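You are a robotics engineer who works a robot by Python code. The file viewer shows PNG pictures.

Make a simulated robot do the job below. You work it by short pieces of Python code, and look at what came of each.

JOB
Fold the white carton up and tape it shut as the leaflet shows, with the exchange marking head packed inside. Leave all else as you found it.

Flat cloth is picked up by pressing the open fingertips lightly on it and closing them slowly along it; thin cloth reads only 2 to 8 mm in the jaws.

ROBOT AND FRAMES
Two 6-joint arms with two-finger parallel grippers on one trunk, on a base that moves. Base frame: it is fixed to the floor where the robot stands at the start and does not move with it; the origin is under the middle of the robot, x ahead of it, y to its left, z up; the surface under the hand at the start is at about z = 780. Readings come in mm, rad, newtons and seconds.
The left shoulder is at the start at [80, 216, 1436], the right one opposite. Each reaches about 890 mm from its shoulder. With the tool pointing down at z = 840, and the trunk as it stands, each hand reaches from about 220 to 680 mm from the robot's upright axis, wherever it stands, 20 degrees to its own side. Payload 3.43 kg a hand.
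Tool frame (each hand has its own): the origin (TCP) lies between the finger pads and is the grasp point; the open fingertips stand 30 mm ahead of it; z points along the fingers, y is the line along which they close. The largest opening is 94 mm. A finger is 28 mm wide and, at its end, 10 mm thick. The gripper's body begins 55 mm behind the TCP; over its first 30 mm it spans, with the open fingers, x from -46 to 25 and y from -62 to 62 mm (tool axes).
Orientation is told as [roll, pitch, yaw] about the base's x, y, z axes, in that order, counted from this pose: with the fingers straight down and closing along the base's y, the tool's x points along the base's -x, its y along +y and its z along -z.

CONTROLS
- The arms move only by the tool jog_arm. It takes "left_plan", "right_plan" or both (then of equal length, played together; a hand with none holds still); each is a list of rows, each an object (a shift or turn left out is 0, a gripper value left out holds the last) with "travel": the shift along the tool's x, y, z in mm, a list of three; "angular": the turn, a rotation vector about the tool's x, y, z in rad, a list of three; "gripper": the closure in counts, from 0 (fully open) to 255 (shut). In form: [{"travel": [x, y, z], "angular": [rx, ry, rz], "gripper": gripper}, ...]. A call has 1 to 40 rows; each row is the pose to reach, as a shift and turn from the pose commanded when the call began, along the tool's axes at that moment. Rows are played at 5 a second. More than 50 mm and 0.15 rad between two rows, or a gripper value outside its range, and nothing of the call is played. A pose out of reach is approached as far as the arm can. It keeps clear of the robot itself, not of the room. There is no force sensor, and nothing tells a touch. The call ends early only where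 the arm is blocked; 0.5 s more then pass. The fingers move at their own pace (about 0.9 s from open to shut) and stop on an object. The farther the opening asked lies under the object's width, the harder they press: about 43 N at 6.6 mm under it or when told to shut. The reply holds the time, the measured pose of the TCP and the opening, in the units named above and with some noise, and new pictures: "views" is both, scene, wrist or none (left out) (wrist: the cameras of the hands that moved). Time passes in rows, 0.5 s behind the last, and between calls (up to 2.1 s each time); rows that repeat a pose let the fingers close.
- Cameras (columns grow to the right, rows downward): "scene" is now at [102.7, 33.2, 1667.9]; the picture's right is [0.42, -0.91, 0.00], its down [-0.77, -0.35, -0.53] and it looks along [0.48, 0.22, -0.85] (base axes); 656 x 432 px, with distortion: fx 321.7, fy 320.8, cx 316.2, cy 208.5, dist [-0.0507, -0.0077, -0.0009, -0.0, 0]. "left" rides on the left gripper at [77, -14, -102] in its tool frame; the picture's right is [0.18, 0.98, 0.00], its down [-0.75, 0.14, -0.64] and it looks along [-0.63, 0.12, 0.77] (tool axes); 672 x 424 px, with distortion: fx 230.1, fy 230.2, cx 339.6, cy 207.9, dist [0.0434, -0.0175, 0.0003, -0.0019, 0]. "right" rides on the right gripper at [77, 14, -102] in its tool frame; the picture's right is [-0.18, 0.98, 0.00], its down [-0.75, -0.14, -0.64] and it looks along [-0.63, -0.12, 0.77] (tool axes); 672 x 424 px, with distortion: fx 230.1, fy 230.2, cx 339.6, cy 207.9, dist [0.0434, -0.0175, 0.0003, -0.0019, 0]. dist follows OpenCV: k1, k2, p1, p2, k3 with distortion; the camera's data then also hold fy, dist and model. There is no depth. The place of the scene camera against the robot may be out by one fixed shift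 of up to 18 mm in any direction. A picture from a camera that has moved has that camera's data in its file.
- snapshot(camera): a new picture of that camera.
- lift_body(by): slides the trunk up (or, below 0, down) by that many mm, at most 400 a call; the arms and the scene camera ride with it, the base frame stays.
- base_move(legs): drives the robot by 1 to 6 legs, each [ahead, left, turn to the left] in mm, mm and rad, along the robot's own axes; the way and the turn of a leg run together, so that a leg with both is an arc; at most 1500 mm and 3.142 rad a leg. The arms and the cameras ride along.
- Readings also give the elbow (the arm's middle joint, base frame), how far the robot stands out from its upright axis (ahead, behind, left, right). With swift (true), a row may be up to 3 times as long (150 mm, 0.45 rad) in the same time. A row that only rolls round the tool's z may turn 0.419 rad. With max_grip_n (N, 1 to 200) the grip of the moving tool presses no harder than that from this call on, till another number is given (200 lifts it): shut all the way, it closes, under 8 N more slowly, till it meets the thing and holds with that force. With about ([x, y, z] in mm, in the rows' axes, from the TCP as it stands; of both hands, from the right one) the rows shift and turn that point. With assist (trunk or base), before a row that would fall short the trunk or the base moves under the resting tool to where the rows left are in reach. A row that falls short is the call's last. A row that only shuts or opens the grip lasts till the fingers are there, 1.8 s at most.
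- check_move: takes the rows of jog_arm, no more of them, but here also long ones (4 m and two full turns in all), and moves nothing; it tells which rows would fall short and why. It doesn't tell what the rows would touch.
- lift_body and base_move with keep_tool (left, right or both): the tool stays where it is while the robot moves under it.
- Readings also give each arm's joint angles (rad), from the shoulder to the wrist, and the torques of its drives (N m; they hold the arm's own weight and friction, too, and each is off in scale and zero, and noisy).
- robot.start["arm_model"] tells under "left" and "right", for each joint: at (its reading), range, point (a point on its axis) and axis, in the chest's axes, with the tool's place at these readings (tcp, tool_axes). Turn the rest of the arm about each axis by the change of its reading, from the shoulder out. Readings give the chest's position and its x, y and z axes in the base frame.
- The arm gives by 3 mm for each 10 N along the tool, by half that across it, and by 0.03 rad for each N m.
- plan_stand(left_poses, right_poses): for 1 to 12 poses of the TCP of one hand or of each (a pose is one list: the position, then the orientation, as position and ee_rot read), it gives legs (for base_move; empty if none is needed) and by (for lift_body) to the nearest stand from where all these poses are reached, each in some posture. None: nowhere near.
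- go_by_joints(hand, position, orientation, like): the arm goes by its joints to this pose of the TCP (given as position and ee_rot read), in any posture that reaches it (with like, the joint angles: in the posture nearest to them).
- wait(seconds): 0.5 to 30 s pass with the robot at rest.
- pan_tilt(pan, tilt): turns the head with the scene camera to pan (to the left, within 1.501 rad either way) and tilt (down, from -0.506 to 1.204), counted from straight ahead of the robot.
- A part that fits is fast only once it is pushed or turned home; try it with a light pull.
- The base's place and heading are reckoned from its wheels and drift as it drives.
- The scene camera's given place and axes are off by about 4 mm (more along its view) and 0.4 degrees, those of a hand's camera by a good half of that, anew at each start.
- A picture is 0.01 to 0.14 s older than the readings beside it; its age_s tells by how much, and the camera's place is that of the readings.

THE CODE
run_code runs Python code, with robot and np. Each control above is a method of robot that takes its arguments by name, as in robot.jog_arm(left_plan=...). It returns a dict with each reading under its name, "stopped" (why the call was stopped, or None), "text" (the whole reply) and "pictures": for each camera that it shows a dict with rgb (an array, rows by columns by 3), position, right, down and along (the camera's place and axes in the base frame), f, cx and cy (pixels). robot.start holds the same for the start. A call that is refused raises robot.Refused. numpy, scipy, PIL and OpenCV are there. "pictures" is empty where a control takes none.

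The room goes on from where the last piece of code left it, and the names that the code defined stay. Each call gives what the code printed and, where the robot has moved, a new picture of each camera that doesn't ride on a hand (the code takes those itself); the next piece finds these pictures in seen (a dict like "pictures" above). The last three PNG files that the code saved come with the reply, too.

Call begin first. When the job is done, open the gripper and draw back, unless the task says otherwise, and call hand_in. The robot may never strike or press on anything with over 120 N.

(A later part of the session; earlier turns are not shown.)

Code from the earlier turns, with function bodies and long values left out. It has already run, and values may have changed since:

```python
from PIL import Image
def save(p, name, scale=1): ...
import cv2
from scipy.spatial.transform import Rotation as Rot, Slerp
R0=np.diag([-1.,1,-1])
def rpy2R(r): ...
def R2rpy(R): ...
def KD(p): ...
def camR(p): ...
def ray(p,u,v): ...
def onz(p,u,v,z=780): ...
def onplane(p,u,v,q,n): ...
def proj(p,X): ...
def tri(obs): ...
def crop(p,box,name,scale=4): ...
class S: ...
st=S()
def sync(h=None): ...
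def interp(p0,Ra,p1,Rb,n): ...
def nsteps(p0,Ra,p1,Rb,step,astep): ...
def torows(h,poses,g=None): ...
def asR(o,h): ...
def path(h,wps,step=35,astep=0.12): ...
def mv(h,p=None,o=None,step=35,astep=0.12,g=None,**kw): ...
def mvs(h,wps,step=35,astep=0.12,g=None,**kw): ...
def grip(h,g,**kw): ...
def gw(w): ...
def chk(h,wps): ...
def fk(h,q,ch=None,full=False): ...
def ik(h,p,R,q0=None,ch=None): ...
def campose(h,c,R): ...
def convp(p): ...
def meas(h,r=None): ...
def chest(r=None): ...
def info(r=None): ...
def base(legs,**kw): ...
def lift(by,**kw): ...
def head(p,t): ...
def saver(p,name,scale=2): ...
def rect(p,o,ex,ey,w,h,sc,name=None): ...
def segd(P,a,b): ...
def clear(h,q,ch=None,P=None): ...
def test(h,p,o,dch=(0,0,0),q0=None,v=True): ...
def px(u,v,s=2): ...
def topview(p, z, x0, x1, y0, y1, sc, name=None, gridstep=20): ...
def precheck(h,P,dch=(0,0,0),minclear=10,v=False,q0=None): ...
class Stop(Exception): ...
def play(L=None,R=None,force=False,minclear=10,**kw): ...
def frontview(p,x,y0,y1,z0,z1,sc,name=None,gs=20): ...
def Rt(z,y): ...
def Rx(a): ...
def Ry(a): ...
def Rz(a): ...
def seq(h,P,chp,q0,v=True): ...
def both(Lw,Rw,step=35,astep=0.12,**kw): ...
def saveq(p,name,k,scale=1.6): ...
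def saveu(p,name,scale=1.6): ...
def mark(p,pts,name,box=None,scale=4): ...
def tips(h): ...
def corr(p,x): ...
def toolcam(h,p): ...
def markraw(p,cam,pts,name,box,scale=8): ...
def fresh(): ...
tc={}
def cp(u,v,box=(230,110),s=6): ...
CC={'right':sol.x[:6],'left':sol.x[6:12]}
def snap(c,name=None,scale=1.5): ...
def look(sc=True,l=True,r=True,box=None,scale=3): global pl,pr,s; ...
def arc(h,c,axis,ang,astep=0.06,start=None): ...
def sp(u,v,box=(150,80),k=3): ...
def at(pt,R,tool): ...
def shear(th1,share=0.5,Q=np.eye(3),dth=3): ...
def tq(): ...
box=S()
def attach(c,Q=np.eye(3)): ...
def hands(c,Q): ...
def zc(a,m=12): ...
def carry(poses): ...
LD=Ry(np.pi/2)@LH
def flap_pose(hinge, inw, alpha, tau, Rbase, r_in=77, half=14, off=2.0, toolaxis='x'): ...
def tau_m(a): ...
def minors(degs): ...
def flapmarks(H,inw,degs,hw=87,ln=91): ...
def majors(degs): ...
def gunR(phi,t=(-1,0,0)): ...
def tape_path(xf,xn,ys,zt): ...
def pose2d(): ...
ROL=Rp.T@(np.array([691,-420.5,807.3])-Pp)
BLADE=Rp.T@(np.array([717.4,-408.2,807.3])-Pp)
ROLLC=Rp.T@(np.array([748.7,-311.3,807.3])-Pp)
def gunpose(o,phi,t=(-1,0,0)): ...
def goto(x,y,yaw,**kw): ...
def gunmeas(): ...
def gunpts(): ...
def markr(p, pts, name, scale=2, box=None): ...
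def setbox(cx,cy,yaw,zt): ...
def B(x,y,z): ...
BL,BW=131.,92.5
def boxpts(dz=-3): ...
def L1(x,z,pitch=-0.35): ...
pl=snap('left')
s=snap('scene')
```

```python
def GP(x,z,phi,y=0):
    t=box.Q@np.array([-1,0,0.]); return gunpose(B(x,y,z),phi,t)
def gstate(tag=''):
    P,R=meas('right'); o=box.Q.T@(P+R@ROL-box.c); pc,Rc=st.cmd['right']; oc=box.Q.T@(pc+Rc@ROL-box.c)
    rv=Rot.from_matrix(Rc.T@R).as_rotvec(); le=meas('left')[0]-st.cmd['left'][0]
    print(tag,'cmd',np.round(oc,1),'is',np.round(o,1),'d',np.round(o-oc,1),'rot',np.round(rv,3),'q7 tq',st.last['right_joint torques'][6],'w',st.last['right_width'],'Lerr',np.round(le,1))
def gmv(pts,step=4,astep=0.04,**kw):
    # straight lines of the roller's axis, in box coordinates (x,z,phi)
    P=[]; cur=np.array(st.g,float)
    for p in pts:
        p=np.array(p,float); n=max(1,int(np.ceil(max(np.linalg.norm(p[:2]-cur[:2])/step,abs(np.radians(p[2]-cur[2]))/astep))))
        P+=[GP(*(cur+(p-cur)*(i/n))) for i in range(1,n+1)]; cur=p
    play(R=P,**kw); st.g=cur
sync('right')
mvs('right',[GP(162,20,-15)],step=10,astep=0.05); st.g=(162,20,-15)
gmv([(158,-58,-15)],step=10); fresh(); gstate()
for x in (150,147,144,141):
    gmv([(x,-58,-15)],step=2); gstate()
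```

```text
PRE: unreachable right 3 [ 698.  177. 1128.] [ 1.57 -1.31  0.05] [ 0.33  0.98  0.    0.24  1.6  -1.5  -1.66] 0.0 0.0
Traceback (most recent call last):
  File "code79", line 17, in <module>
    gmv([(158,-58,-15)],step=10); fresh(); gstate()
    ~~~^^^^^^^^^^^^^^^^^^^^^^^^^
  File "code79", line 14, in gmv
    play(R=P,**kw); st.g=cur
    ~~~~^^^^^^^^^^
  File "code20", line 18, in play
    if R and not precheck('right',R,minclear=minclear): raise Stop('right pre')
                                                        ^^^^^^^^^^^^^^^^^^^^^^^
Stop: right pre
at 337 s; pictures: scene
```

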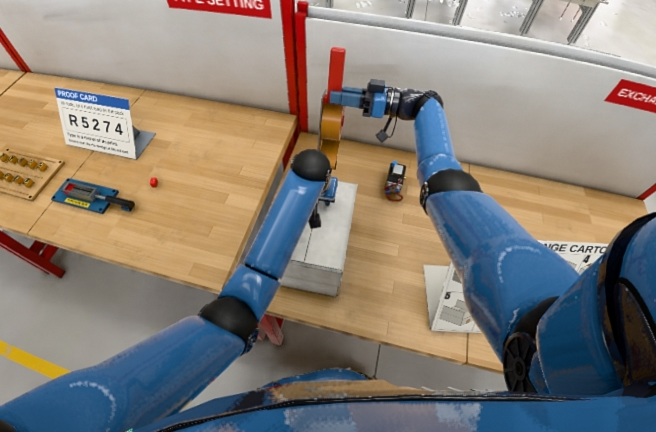

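```python
test('right',*GP(157,-58,-8)); test('right',*GP(143,-58,-12))
gmv([(160,10,-7),(156,-58,-7)],step=10); fresh(); gstate()
for x in (150,147,144,141):
    gmv([(x,-58,-7-(156-x)*0.25)],step=2); gstate()
```

```text
r [ 674.  175. 1098.] q [ 0.32  0.8   0.    0.49  1.59 -1.5  -1.71] err 0.0 0.0 margin 0.46 elbow [ 390.  -67. 1219.] {'up': 132, 'fore': 109, 'hand': 203, 'cam': 247, 'fing': 300}
r [ 672.  175. 1093.] q [ 0.32  0.81  0.    0.47  1.59 -1.5  -1.65] err 0.0 0.0 margin 0.44 elbow [ 391.  -67. 1220.] {'up': 132, 'fore': 109, 'hand': 201, 'cam': 242, 'fing': 298}
 cmd [156.  -0. -58.] is [158.1   1.  -55.9] d [2.1 1.  2.1] rot [-0.001 -0.001  0.001] q7 tq -0.15 w 21.8 Lerr [ 0.2 -0.4  2.9]
 cmd [150.   0. -58.] is [152.7  -1.  -57.4] d [ 2.7 -1.   0.6] rot [-0.002 -0.    -0.004] q7 tq -0.11 w 21.8 Lerr [ 0.2 -0.4  2.9]
 cmd [147.   0. -58.] is [148.5   1.2 -55.7] d [1.5 1.2 2.3] rot [-0.    -0.001 -0.001] q7 tq -0.1 w 21.8 Lerr [ 0.2 -0.4  2.9]
 cmd [144.   0. -58.] is [148.4   0.6 -57.8] d [4.4 0.6 0.2] rot [-0.001 -0.    -0.009] q7 tq 0.23 w 21.8 Lerr [ 0.3 -0.5  2.7]
 cmd [141.   0. -58.] is [148.4   0.6 -57.8] d [7.4 0.6 0.2] rot [ 0.002 -0.002 -0.02 ] q7 tq 0.38 w 21.8 Lerr [ 0.3 -0.5  2.6]
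at 343 s; pictures: scene
```

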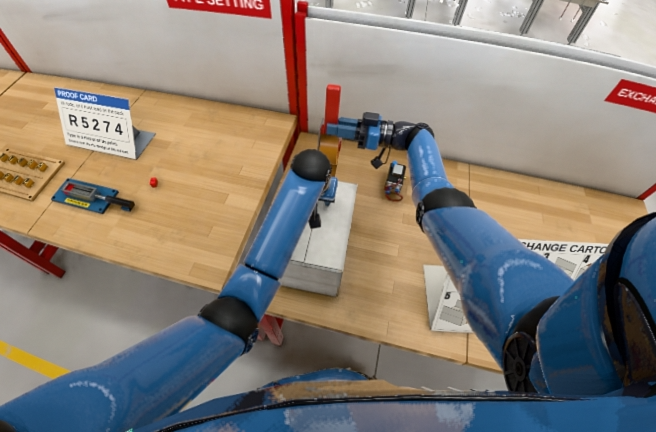

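```python
gmv([(135,-58,-11)],step=2); fresh(); gstate()
for z in (-45,-30,-15,-4):
    gmv([(135.5,z,-11)],step=3); gstate()
pl=snap('left'); markr(pl,[],'l.png',2,(200,100,480,260) if False else None)
pr=snap('right'); saveu(pr,'r.png',1.3)
```

```text
cmd [135.   0. -58.] is [144.5   0.3 -57.7] d [9.5 0.3 0.3] rot [ 0.001 -0.004 -0.032] q7 tq 0.81 w 21.8 Lerr [-1.  -0.7  2. ]
 cmd [135.5  -0.  -45. ] is [142.7  -1.2 -45.6] d [ 7.2 -1.2 -0.6] rot [ 0.001 -0.001 -0.026] q7 tq 0.67 w 21.8 Lerr [-0.8 -0.8  1.8]
 cmd [135.5  -0.  -30. ] is [143.5   0.5 -31.2] d [ 8.   0.5 -1.2] rot [-0.    -0.001 -0.025] q7 tq 0.69 w 21.8 Lerr [-0.8 -0.8  1.8]
 cmd [135.5  -0.  -15. ] is [143.4  -0.  -16. ] d [ 7.9 -0.  -1. ] rot [ 0.002 -0.    -0.029] q7 tq 0.65 w 21.8 Lerr [-0.8 -0.8  1.8]
 cmd [135.5  -0.   -4. ] is [142.5  -0.9  -4.4] d [ 7.  -0.9 -0.4] rot [ 0.002 -0.002 -0.026] q7 tq 0.59 w 21.8 Lerr [-0.8 -0.8  1.8]
at 350 s; pictures: scene, l.png, r.png
```

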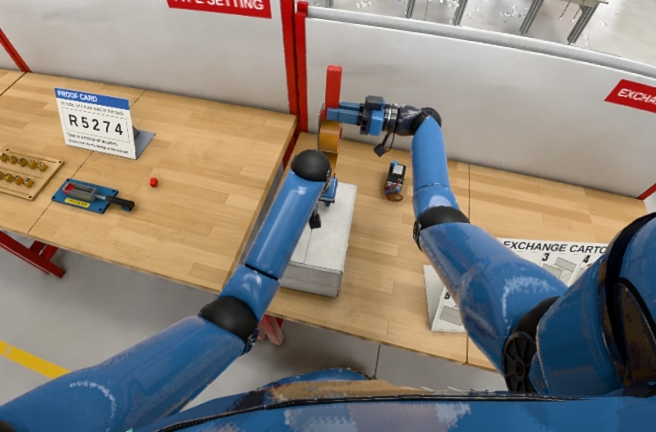

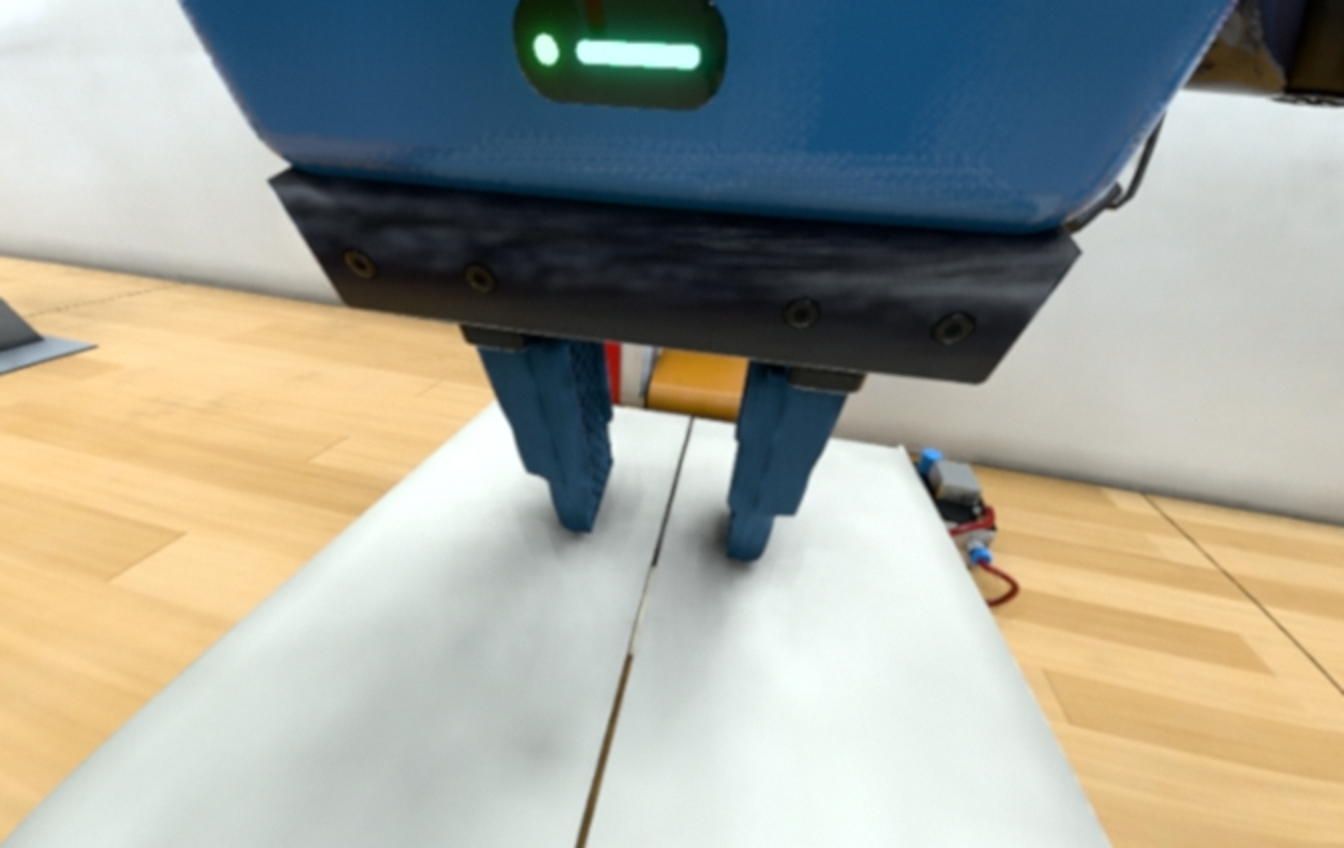

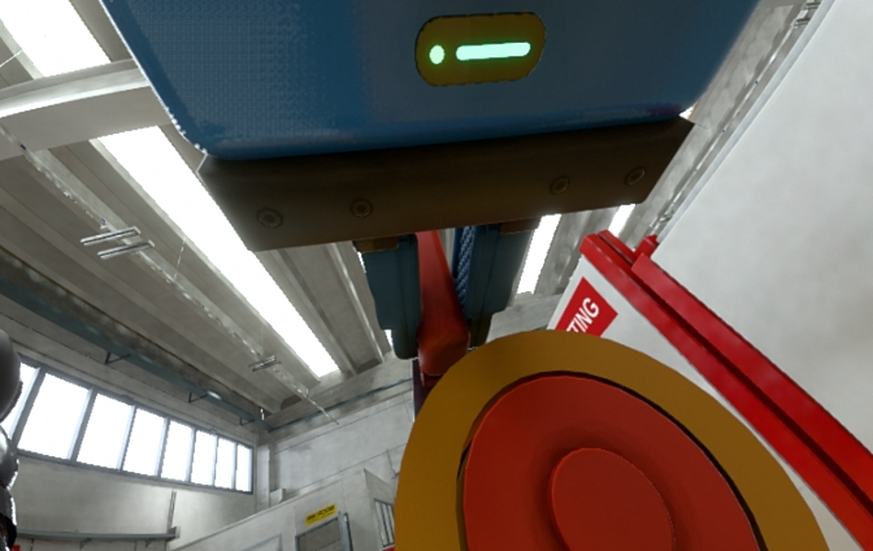

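```python
def comp(x,z,phi,Fx,Fz):
    # commanded (x,z,phi) that leaves the roller at (x,z) under the force (Fx,Fz) on it
    p,R=GP(x,z,phi); r=box.Q.T@(R@ROL); rp=np.array([-r[2],r[0]]); rp/=np.linalg.norm(rp); F=np.array([Fx,Fz],float)
    d=0.22*F+1.4*rp*(rp@F); return (x-d[0],z-d[1],phi)
def corner_far(xc,zc_,a,F,phi,T=0,r=13.):
    a=np.radians(a); n=np.array([np.cos(a),np.sin(a)]); t=np.array([-np.sin(a),np.cos(a)]); f=F*n-T*t
    return comp(xc+r*n[0],zc_+r*n[1],phi,*f)
for a,F,phi in ((20,5,-10),(45,6,-8),(70,8,-5),(90,10,-2)):
    gmv([corner_far(129.5,-1,a,F,phi)],step=2,astep=0.02); gstate(a)
for x in (118,105):
    gmv([comp(x,12,0,0,10)],step=3,astep=0.02); gstate(x)
pl=snap('left'); markr(pl,[],'l.png',2)
s=snap('scene'); crop(s,(260,70,420,230),'s.png',6)
```

```text
20 cmd [135.6  -0.    4.9] is [135.4  -0.6   6.2] d [-0.2 -0.6  1.3] rot [-0.002  0.004  0.002] q7 tq -0.1 w 21.8 Lerr [-0.9 -0.7  1.8]
45 cmd [134.    0.    8.4] is [135.6   1.   10.8] d [1.5 1.  2.3] rot [-0.002 -0.004  0.002] q7 tq -0.02 w 21.8 Lerr [-0.8 -0.8  1.8]
70 cmd [132.3   0.    9.8] is [132.8  -0.8  10.4] d [ 0.5 -0.8  0.5] rot [0.002 0.003 0.007] q7 tq -0.07 w 21.8 Lerr [-0.8 -0.8  1.8]
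90 cmd [132.2   0.    9.3] is [132.8  -0.2   9.8] d [ 0.6 -0.2  0.6] rot [-0.001 -0.002  0.003] q7 tq -0.08 w 21.8 Lerr [-0.8 -0.8  1.8]
118 cmd [120.2  -0.    9.4] is [120.7  -0.2   9.5] d [ 0.5 -0.2  0.1] rot [ 0.004 -0.002  0.003] q7 tq -0.21 w 21.8 Lerr [-0.8 -0.8  1.8]
105 cmd [107.2   0.    9.4] is [106.6  -0.2  11.1] d [-0.6 -0.2  1.6] rot [-0.    -0.003  0.004] q7 tq -0.03 w 21.8 Lerr [-0.8 -0.8  1.8]
at 356 s; pictures: scene, l.png, s.png
```

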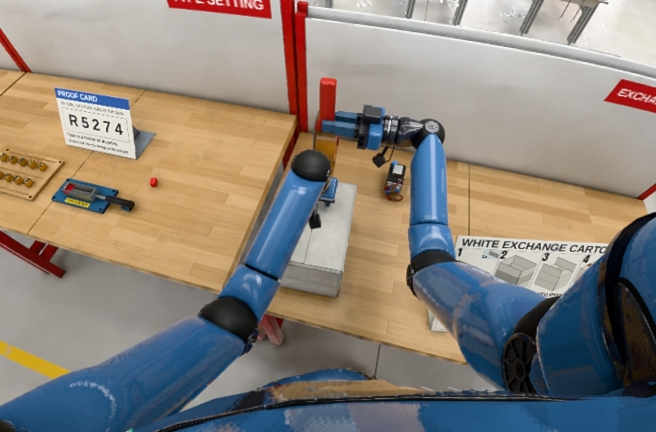

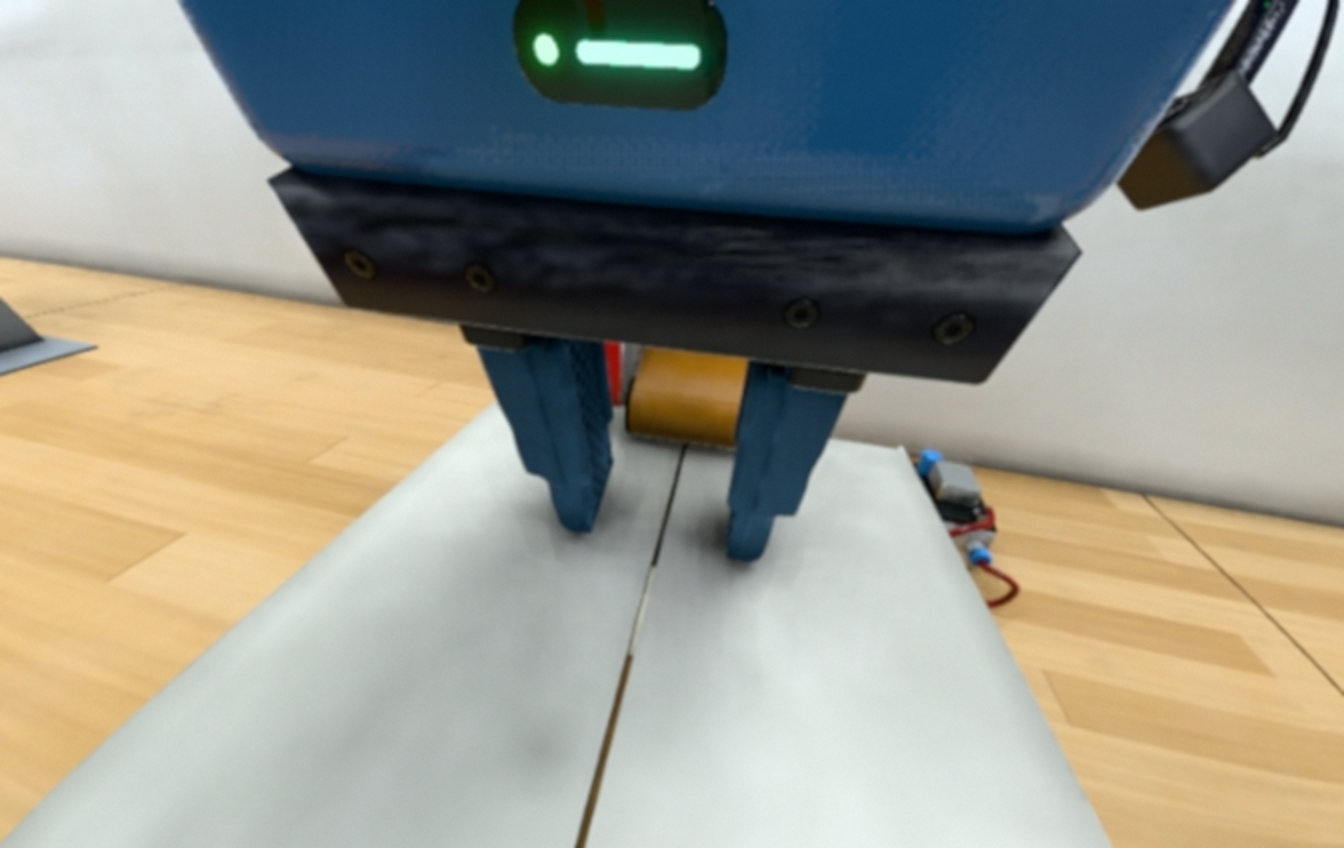

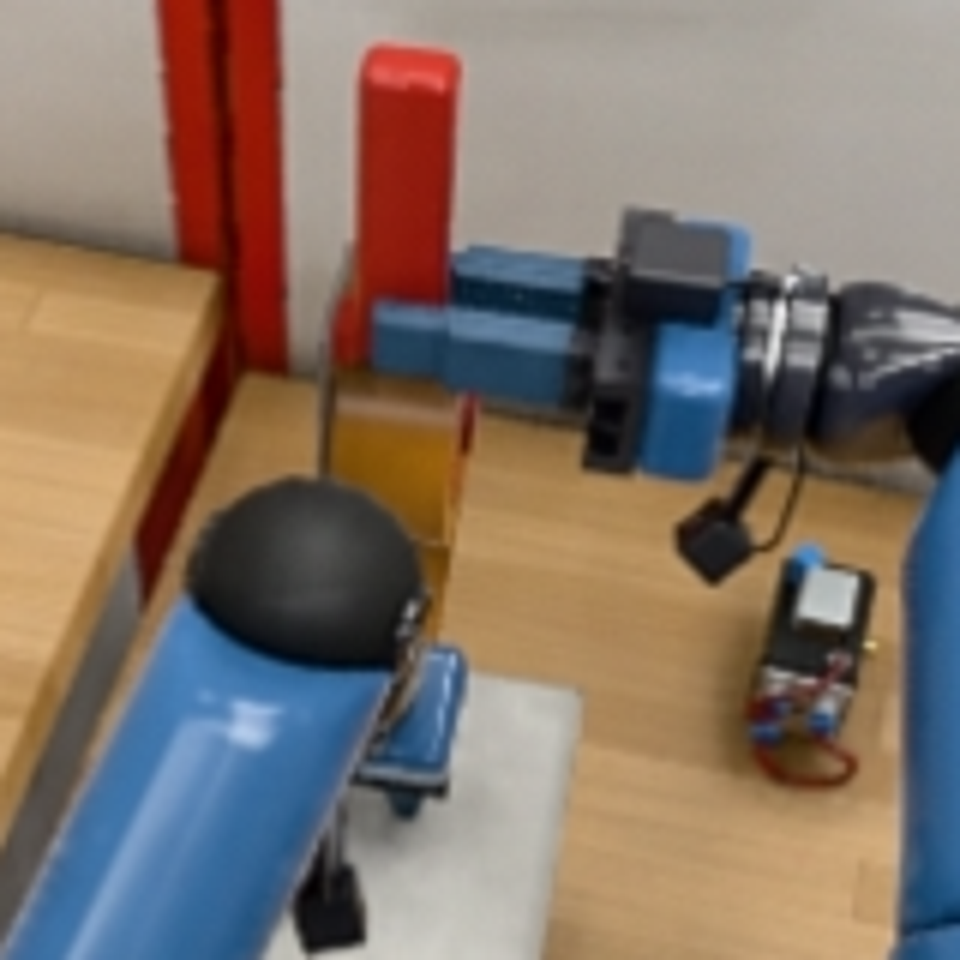

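```python
def zoom(p,X,name,half=(45,35),scale=10,pts=()):
    u,v=proj(p,X)[0]; markr(p,pts,name,scale,(int(u-half[0]),int(v-half[1]),int(u+half[0]),int(v+half[1])))
zoom(pl,gunmeas()[0],'l0.png',pts=gunpts()[:2])
for z in (7,5,3):
    gmv([(107,z,0)],step=2); fresh(); gstate(z); tq()
pl=snap('left'); zoom(pl,gunmeas()[0],'l1.png',pts=gunpts()[:2])
```

```text
7 cmd [107.   0.   7.] is [106.3   0.2  10.8] d [-0.7  0.2  3.8] rot [ 0.001 -0.005  0.006] q7 tq -0.15 w 21.8 Lerr [-0.9 -0.7  1.7]
tq L [-1.49, 17.19, 0.82, 5.09, 0.2, 0.32, 0.08] R [-1.1, 16.43, -0.93, 6.99, 0.68, 0.19, -0.15]
5 cmd [107.   0.   5.] is [108.1   0.6   8.9] d [1.1 0.6 3.9] rot [-0.    -0.005  0.004] q7 tq -0.29 w 21.8 Lerr [-1.  -0.8  1.7]
tq L [-1.2, 16.89, 0.59, 4.87, 0.28, 0.14, 0.11] R [-0.93, 14.37, -0.02, 4.95, -0.26, -0.15, -0.29]
3 cmd [107.   0.   3.] is [108.1   2.    9.7] d [1.1 2.  6.7] rot [-0.    -0.008  0.006] q7 tq -0.3 w 21.8 Lerr [-1.4 -1.5  2. ]
tq L [-1.8, 17.53, 1.01, 5.29, 0.37, 0.12, 0.11] R [-1.15, 12.16, -0.44, 3.85, -0.99, -0.38, -0.3]
at 359 s; pictures: scene, l0.png, l1.png
```

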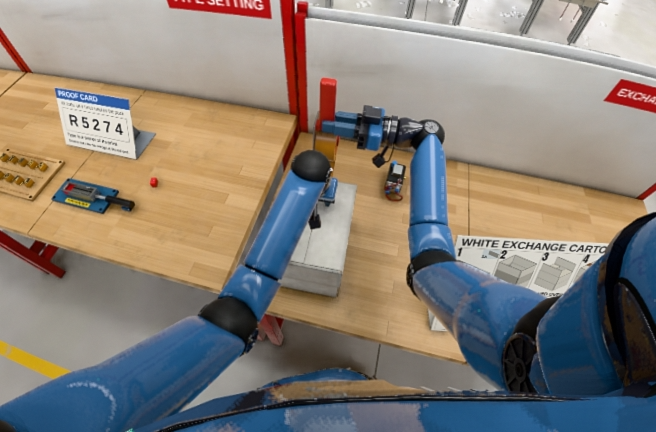

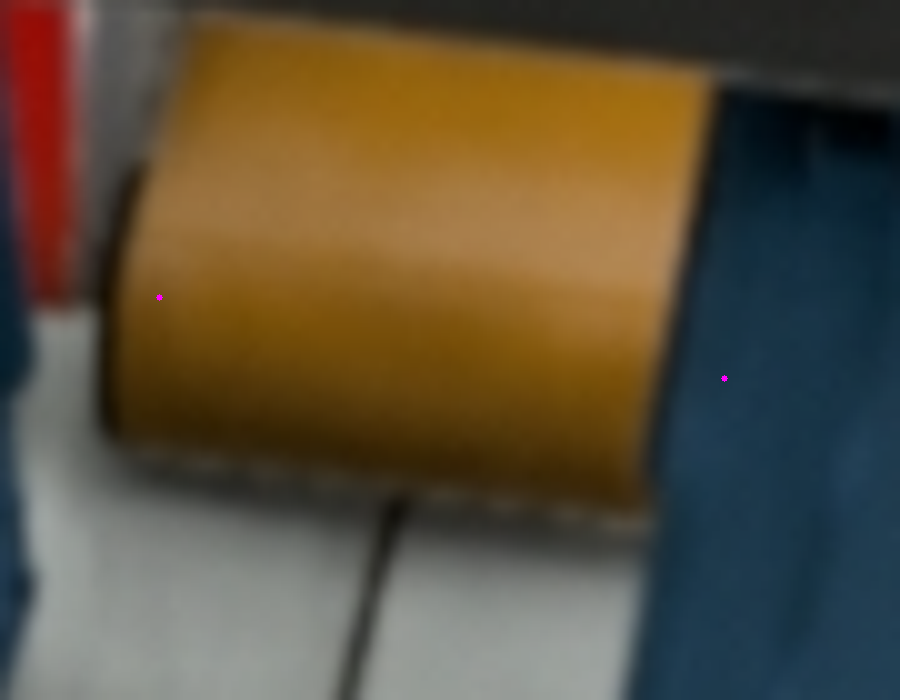

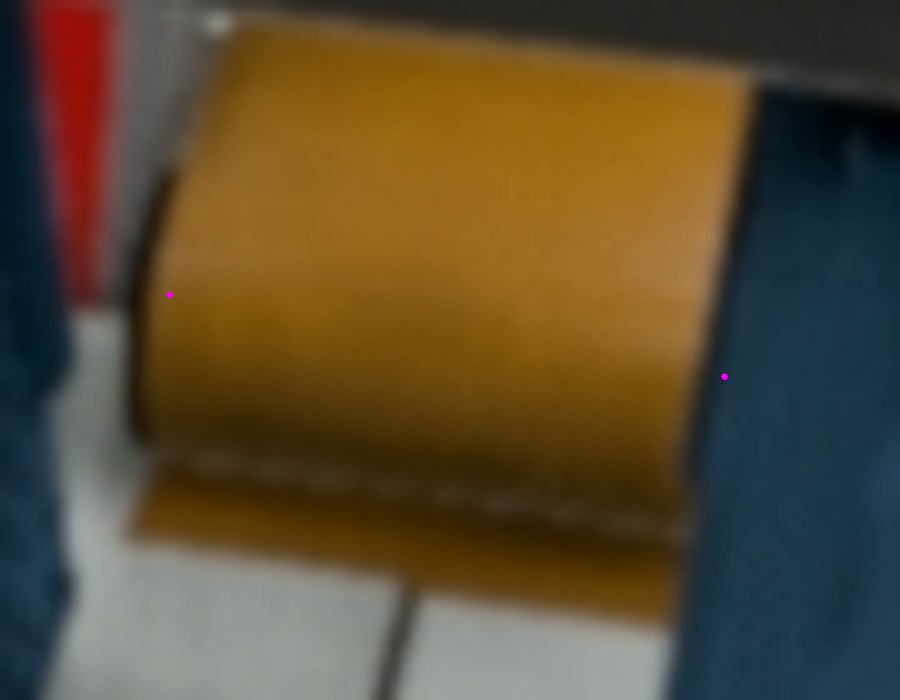

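```python
tcl=corr(tc['left'],CC['left']); tcr=corr(tc['right'],CC['right'])
def vis(h,p,R,X):
    c=tcl if h=='left' else tcr; Y=R.T@(np.array(X)-p)
    if (Y-c['position'])@c['along']<30: return False
    u,v=proj(c,Y)[0]
    return (30<u<640 and 20<v<125) or ((30<u<170 or 500<u<640) and 20<v<200)
def findview(h,X,score,box3,n=1500,seed=0,zmin=900,keep=None):
    rng=np.random.default_rng(seed); out=[]; q0=st.last[h+'_joint angles']; ch=chest()
    for i in range(n*30):
        p=np.array([rng.uniform(*b) for b in box3]); R=Rz(rng.uniform(-1.8,1.8))@rpy2R((rng.uniform(-.8,.8),rng.uniform(-1.2,0.2),0))
        if not all(vis(h,p,R,x) for x in X): continue
        cam=p+R@np.array([77,-14 if h=='left' else 14,-102.]); sc=score(cam,p,R)
        if sc is None: continue
        out.append((sc,p,R))
    out.sort(key=lambda a:-a[0]); res=[]
    for sc,p,R in out[:n]:
        q,ep,er,m=ik(h,p,R,q0,ch)
        if ep<0.5 and m>0.08 and q[3]>0.35:
            res.append((p,R)); print(round(sc,1),np.round(p),np.round(R2rpy(R),2),np.round(q,2),'cam',np.round(p+R@np.array([77,0,-102.])))
            if len(res)>=4: break
    return res
mvs('left',[L1(40,10),L1(30,70)],step=6); gstate()
V=findview('left',[B(131,0,-70),B(131,0,0)],lambda cam,p,R: cam[0]-0.3*abs(cam[1]-370)-0.3*abs(cam[2]-1020),[(560,760),(330,450),(930,1100)],n=400)
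s=snap('scene'); crop(s,(260,70,420,230),'s.png',6)
```

```text
cmd [107.   0.   3.] is [108.1   2.5   9.7] d [1.1 2.5 6.7] rot [ 0.003 -0.009  0.006] q7 tq -0.19 w 21.8 Lerr [-0.9  0.6  0.5]
at 363 s; pictures: scene, s.png
```

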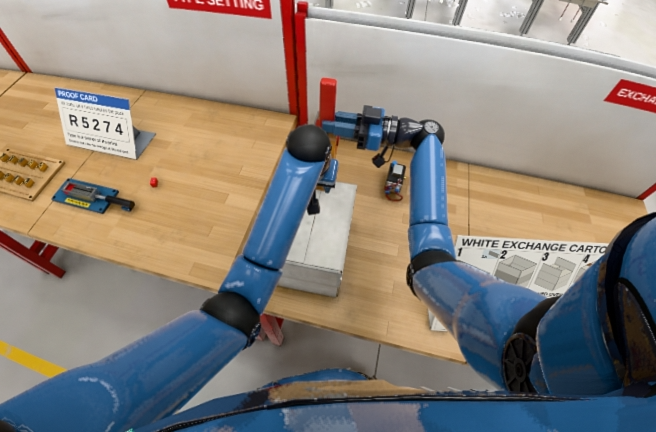

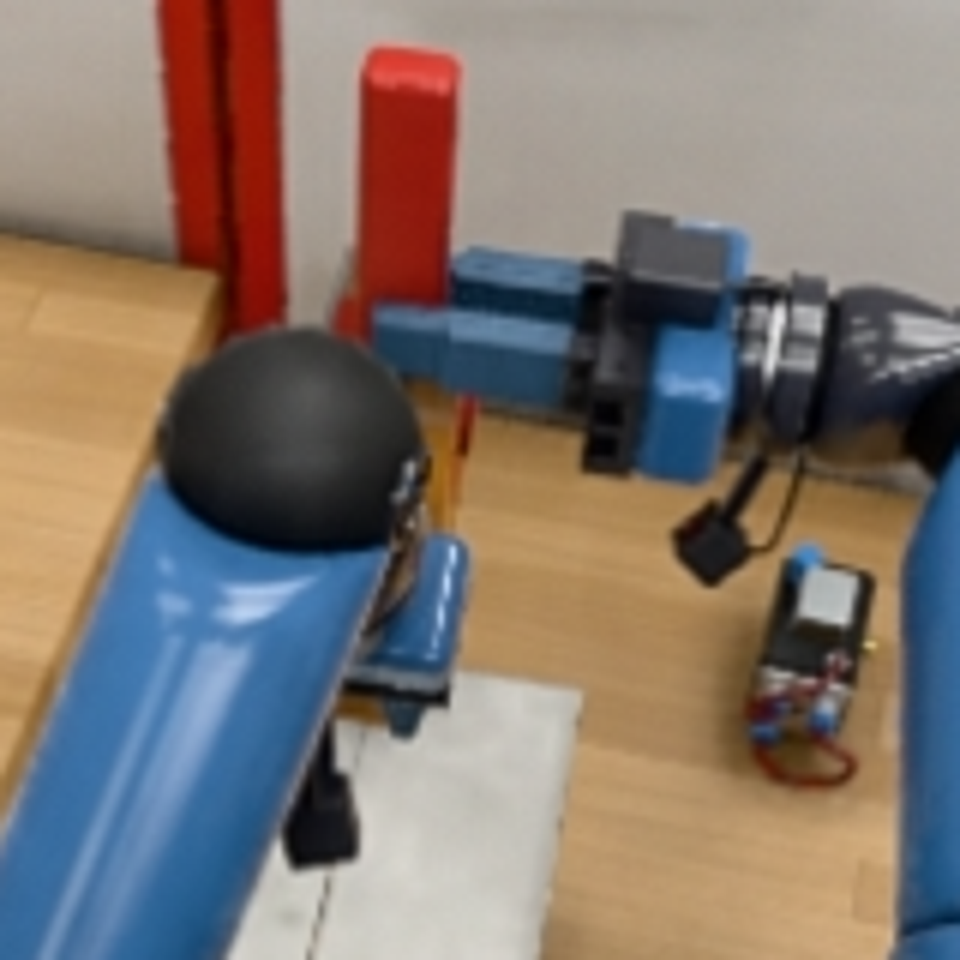

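```python
def findview(h,X,score,box3,N=60000,seed=0,yaw=(-2.9,0),nmax=4):
    rng=np.random.default_rng(seed); out=[]; q0=st.last[h+'_joint angles']; ch=chest(); sh=fk(h,q0,ch,True)[2][1]
    for i in range(N):
        p=np.array([rng.uniform(*b) for b in box3]); R=Rx(rng.uniform(-1,1))@Ry(rng.uniform(-1.1,0.3))@Rz(rng.uniform(*yaw))@R0
        if np.linalg.norm(p-R[:,2]*205-sh)>668: continue
        cam=p+R@np.array([77,-14 if h=='left' else 14,-102.]); sc=score(cam,p,R)
        if sc is None or not all(vis(h,p,R,x) for x in X): continue
        out.append((sc,p,R))
    out.sort(key=lambda a:-a[0]); res=[]
    for sc,p,R in out[:300]:
        q,ep,er,m=ik(h,p,R,q0,ch)
        if ep<0.5 and m>0.08 and q[3]>0.35:
            res.append((p,R)); print(round(sc,1),np.round(p),np.round(R2rpy(R),2),np.round(q,2),'cam',np.round(p+R@np.array([77,0,-102.])))
            if len(res)>=nmax: break
    return res
V=findview('left',[B(131,0,-70),B(131,0,0)],lambda cam,p,R: cam[0]-0.3*abs(cam[1]-370)-0.3*abs(cam[2]-1020) if cam[1]>300 else None,[(520,760),(345,450),(930,1100)])
```

```text
527.0 [ 535.  352. 1081.] [ 0.47 -0.23 -2.63] [-0.18  0.93  0.    0.75  0.52 -1.76 -2.77] cam [ 596.  439. 1153.]
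526.1 [ 657.  368. 1079.] [ 0.91 -0.68 -1.57] [-0.17  0.8   0.    0.75  0.9  -0.85 -1.87] cam [ 577.  467. 1079.]
520.8 [ 638.  346. 1085.] [ 1.02 -0.71 -1.71] [-0.18  0.7   0.    0.91  1.   -0.89 -1.94] cam [ 565.  450. 1076.]
518.0 [ 646.  377. 1036.] [ 0.75 -0.86 -1.3 ] [-0.16  0.76  0.    0.68  0.96 -0.75 -1.72] cam [ 550.  461. 1026.]
at 363 s; pictures: none, as the robot has not moved
```

```python
tg=B(125,0,3)
V=findview('left',[tg,B(100,0,10)],lambda cam,p,R: -np.linalg.norm(cam-[610,340,1060]) if (p+R[:,2]*30)[1]>275 and p[2]>1030 else None,[(500,700),(285,400),(1020,1120)],N=40000)
p,R=V[0]
mvs('left',[((470,290,1100),Rz(-0.8)@rpy2R((0,-0.2,0))@np.eye(3) if False else Ry(-0.35)@Rx(-0.2)@Rz(-0.8)@R0),(p,R)],step=20); fresh(); gstate()
pl=snap('left'); markr(pl,[],'l.png',1.6); zoom(pl,tg,'l1.png',half=(70,50),scale=8)
```

```text
-67.6 [ 650.  289. 1064.] [ 0.7  -0.49 -1.57] [-0.32  0.81  0.    0.82  0.56 -0.98 -1.68] cam [ 584.  394. 1096.]
-68.9 [ 655.  289. 1036.] [ 0.72 -0.79 -1.35] [-0.31  0.75  0.    0.74  0.79 -0.74 -1.57] cam [ 566.  380. 1036.]
-78.3 [ 649.  304. 1049.] [ 0.34 -0.45 -0.91] [-0.38  0.92  0.    0.67  0.18 -1.06 -0.95] cam [ 554.  371. 1102.]
-79.4 [ 639.  291. 1082.] [ 0.35 -0.8  -1.23] [-0.26  0.88  0.    0.72  0.74 -1.14 -1.42] cam [ 565.  395. 1094.]
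 cmd [107.   0.   3.] is [107.8   2.7   9.6] d [0.8 2.7 6.6] rot [ 0.003 -0.009  0.008] q7 tq -0.31 w 21.8 Lerr [ 1.4 -0.9  0.3]
at 368 s; pictures: scene, l.png, l1.png
```

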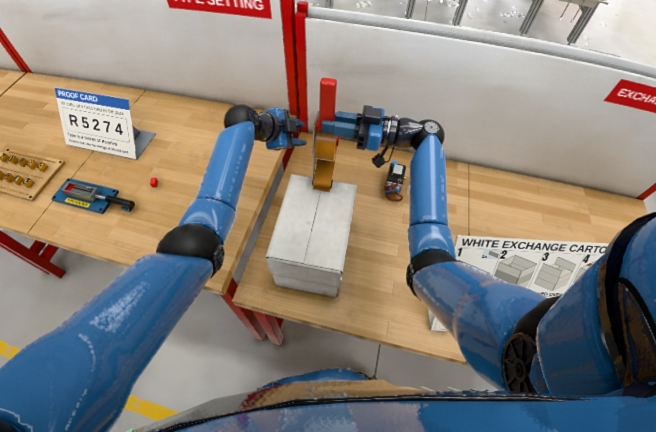

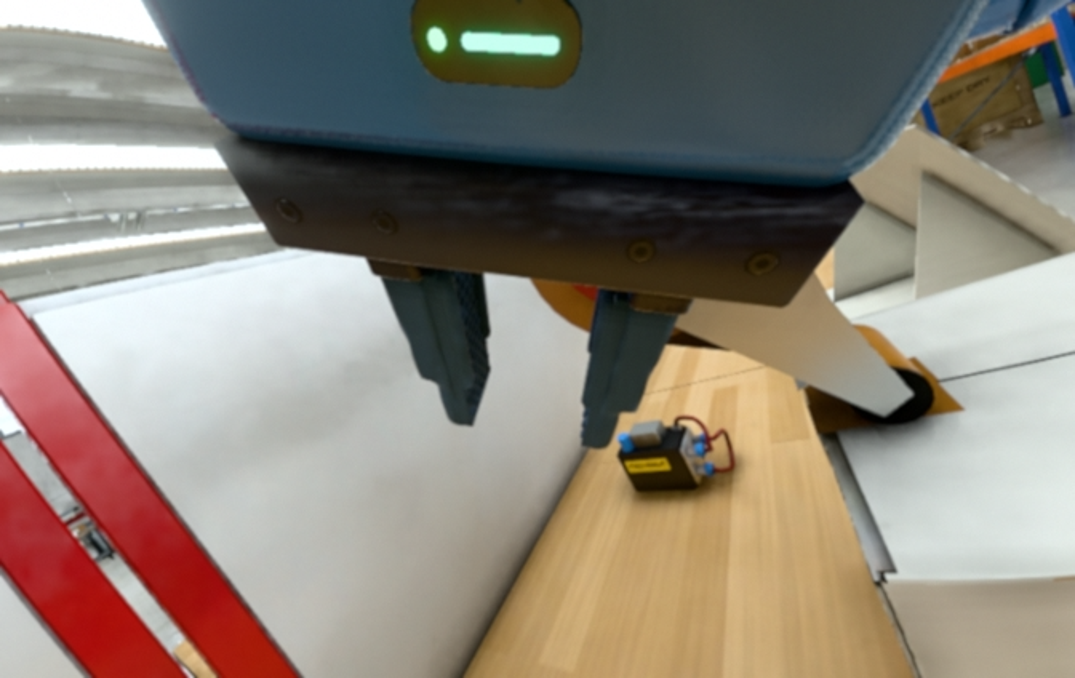

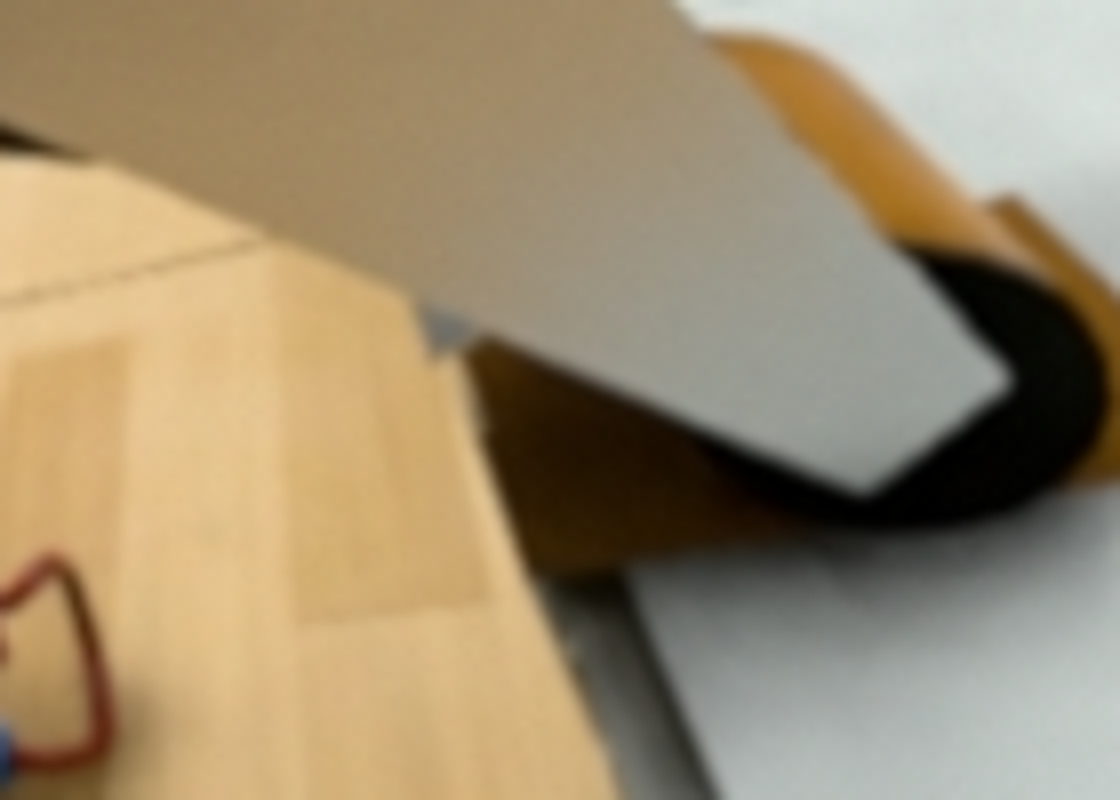

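```python
def L2(x,z,y=68,tau=0.65):
    R=box.Q@Rx(-tau)@LD; return at(B(x,y,z),R,(14,0,30)),R
test('left',*L2(30,-3))
mvs('left',[((600,320,1080),None),L2(30,60),L2(30,8)],step=20,g=gw(80)); mvs('left',[L2(30,-3.5)],step=2); fresh(); gstate()
gmv([(107,4,0)]); 
for x in (85,55,20,-15):
    gmv([(x,4,0)],step=4); gstate(x)
pl=snap('left'); markr(pl,[],'l.png',1.8)
s=snap('scene'); crop(s,(240,100,400,310),'s.png',5)
```

```text
l [ 486.  264. 1004.] q [-0.27  0.67  0.    0.97  0.65 -1.7  -1.64] err 0.0 0.0 margin 0.3 elbow [ 166.  330. 1184.] {'up': 504, 'fore': 479, 'hand': 380, 'cam': 497, 'fing': 344}
 cmd [107.   0.   3.] is [107.8   2.5   9.6] d [0.8 2.5 6.6] rot [ 0.001 -0.009  0.006] q7 tq -0.32 w 21.8 Lerr [-1.  -0.1  1.7]
85 cmd [85.  0.  4.] is [85.2  0.1  7.5] d [0.2 0.1 3.5] rot [ 0.004 -0.007  0.003] q7 tq -0.25 w 21.8 Lerr [-1.  -0.   1.7]
55 cmd [55. -0.  4.] is [55.4  2.2  9. ] d [0.4 2.2 5. ] rot [ 0.003 -0.011  0.004] q7 tq -0.22 w 21.8 Lerr [-1.  -0.   1.7]
20 cmd [20.  0.  4.] is [20.8  1.3  9.5] d [0.8 1.3 5.5] rot [ 0.004 -0.01   0.004] q7 tq -0.22 w 21.8 Lerr [-1.  -0.   1.7]
-15 cmd [-15.  -0.   4.] is [-14.7   1.1   8.6] d [0.3 1.1 4.6] rot [ 0.003 -0.01   0.005] q7 tq -0.2 w 21.8 Lerr [-1.  -0.1  1.7]
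at 381 s; pictures: scene, l.png, s.png
```

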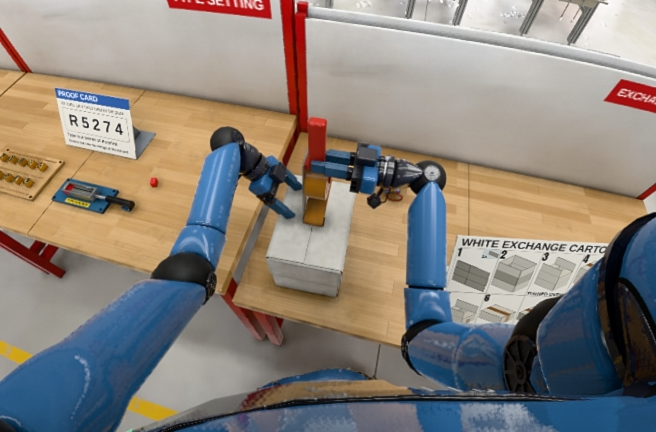

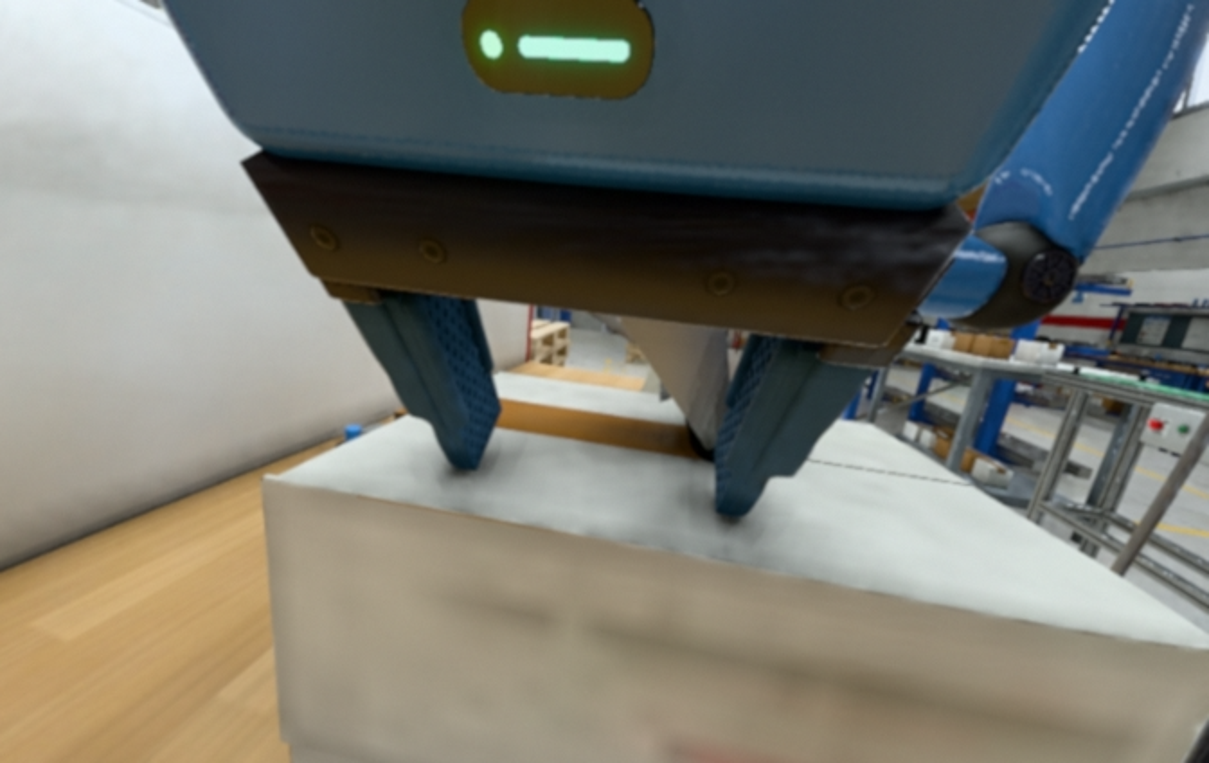

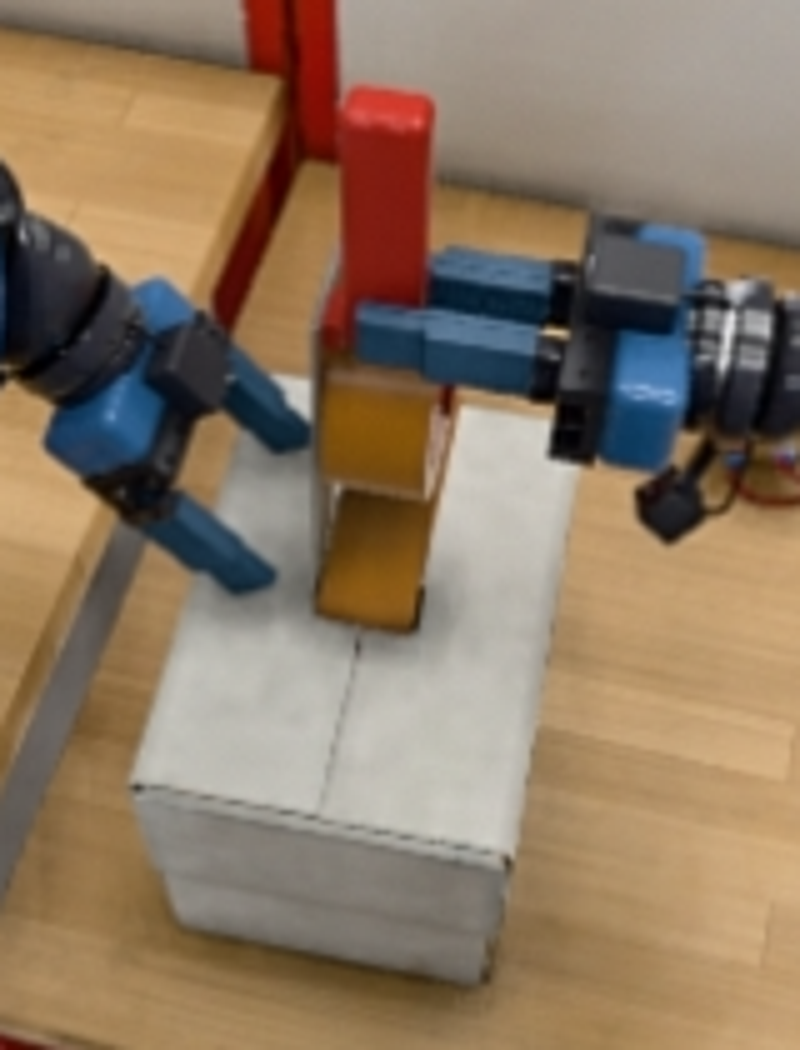

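```python
def comp(x,z,phi,Fx,Fz):
    p,R=GP(x,z,phi); r=box.Q.T@(R@ROL); rp=np.array([-r[2],r[0]]); rp/=np.linalg.norm(rp); F=np.array([Fx,Fz],float)
    d=0.4*F+1.4*rp*(rp@F); return (x-d[0],z-d[1],phi)
for x,phi in ((-50,0),(-80,5),(-105,12),(-120,18)):
    gmv([comp(x,9,phi,0,11)],step=4,astep=0.025); gstate(x)
pl=snap('left'); markr(pl,[],'l.png',1.8)
s=snap('scene'); mark(s,boxpts(-3),'s.png',(240,130,400,340),5)
```

```text
-50 cmd [-47.5  -0.    4.2] is [-46.4   2.    9. ] d [1.1 2.  4.8] rot [ 0.002 -0.009  0.004] q7 tq -0.24 w 21.8 Lerr [-1.  -0.   1.7]
-80 cmd [-78.8   0.    4.5] is [-78.4   0.5  10.2] d [0.4 0.5 5.7] rot [-0.001 -0.006  0.005] q7 tq -0.28 w 21.8 Lerr [-1.  -0.1  1.7]
-105 cmd [-105.7   -0.     4.6] is [-101.1    0.7    9.2] d [4.6 0.7 4.6] rot [ 0.003 -0.005 -0.007] q7 tq 0.07 w 21.8 Lerr [-1.1 -0.1  1.7]
-120 cmd [-122.3   -0.     4.3] is [-117.1   -0.2   11.1] d [ 5.2 -0.2  6.8] rot [ 0.005 -0.008 -0.019] q7 tq 0.34 w 21.8 Lerr [-1.1 -0.1  1.7]
at 389 s; pictures: scene, l.png, s.png
```

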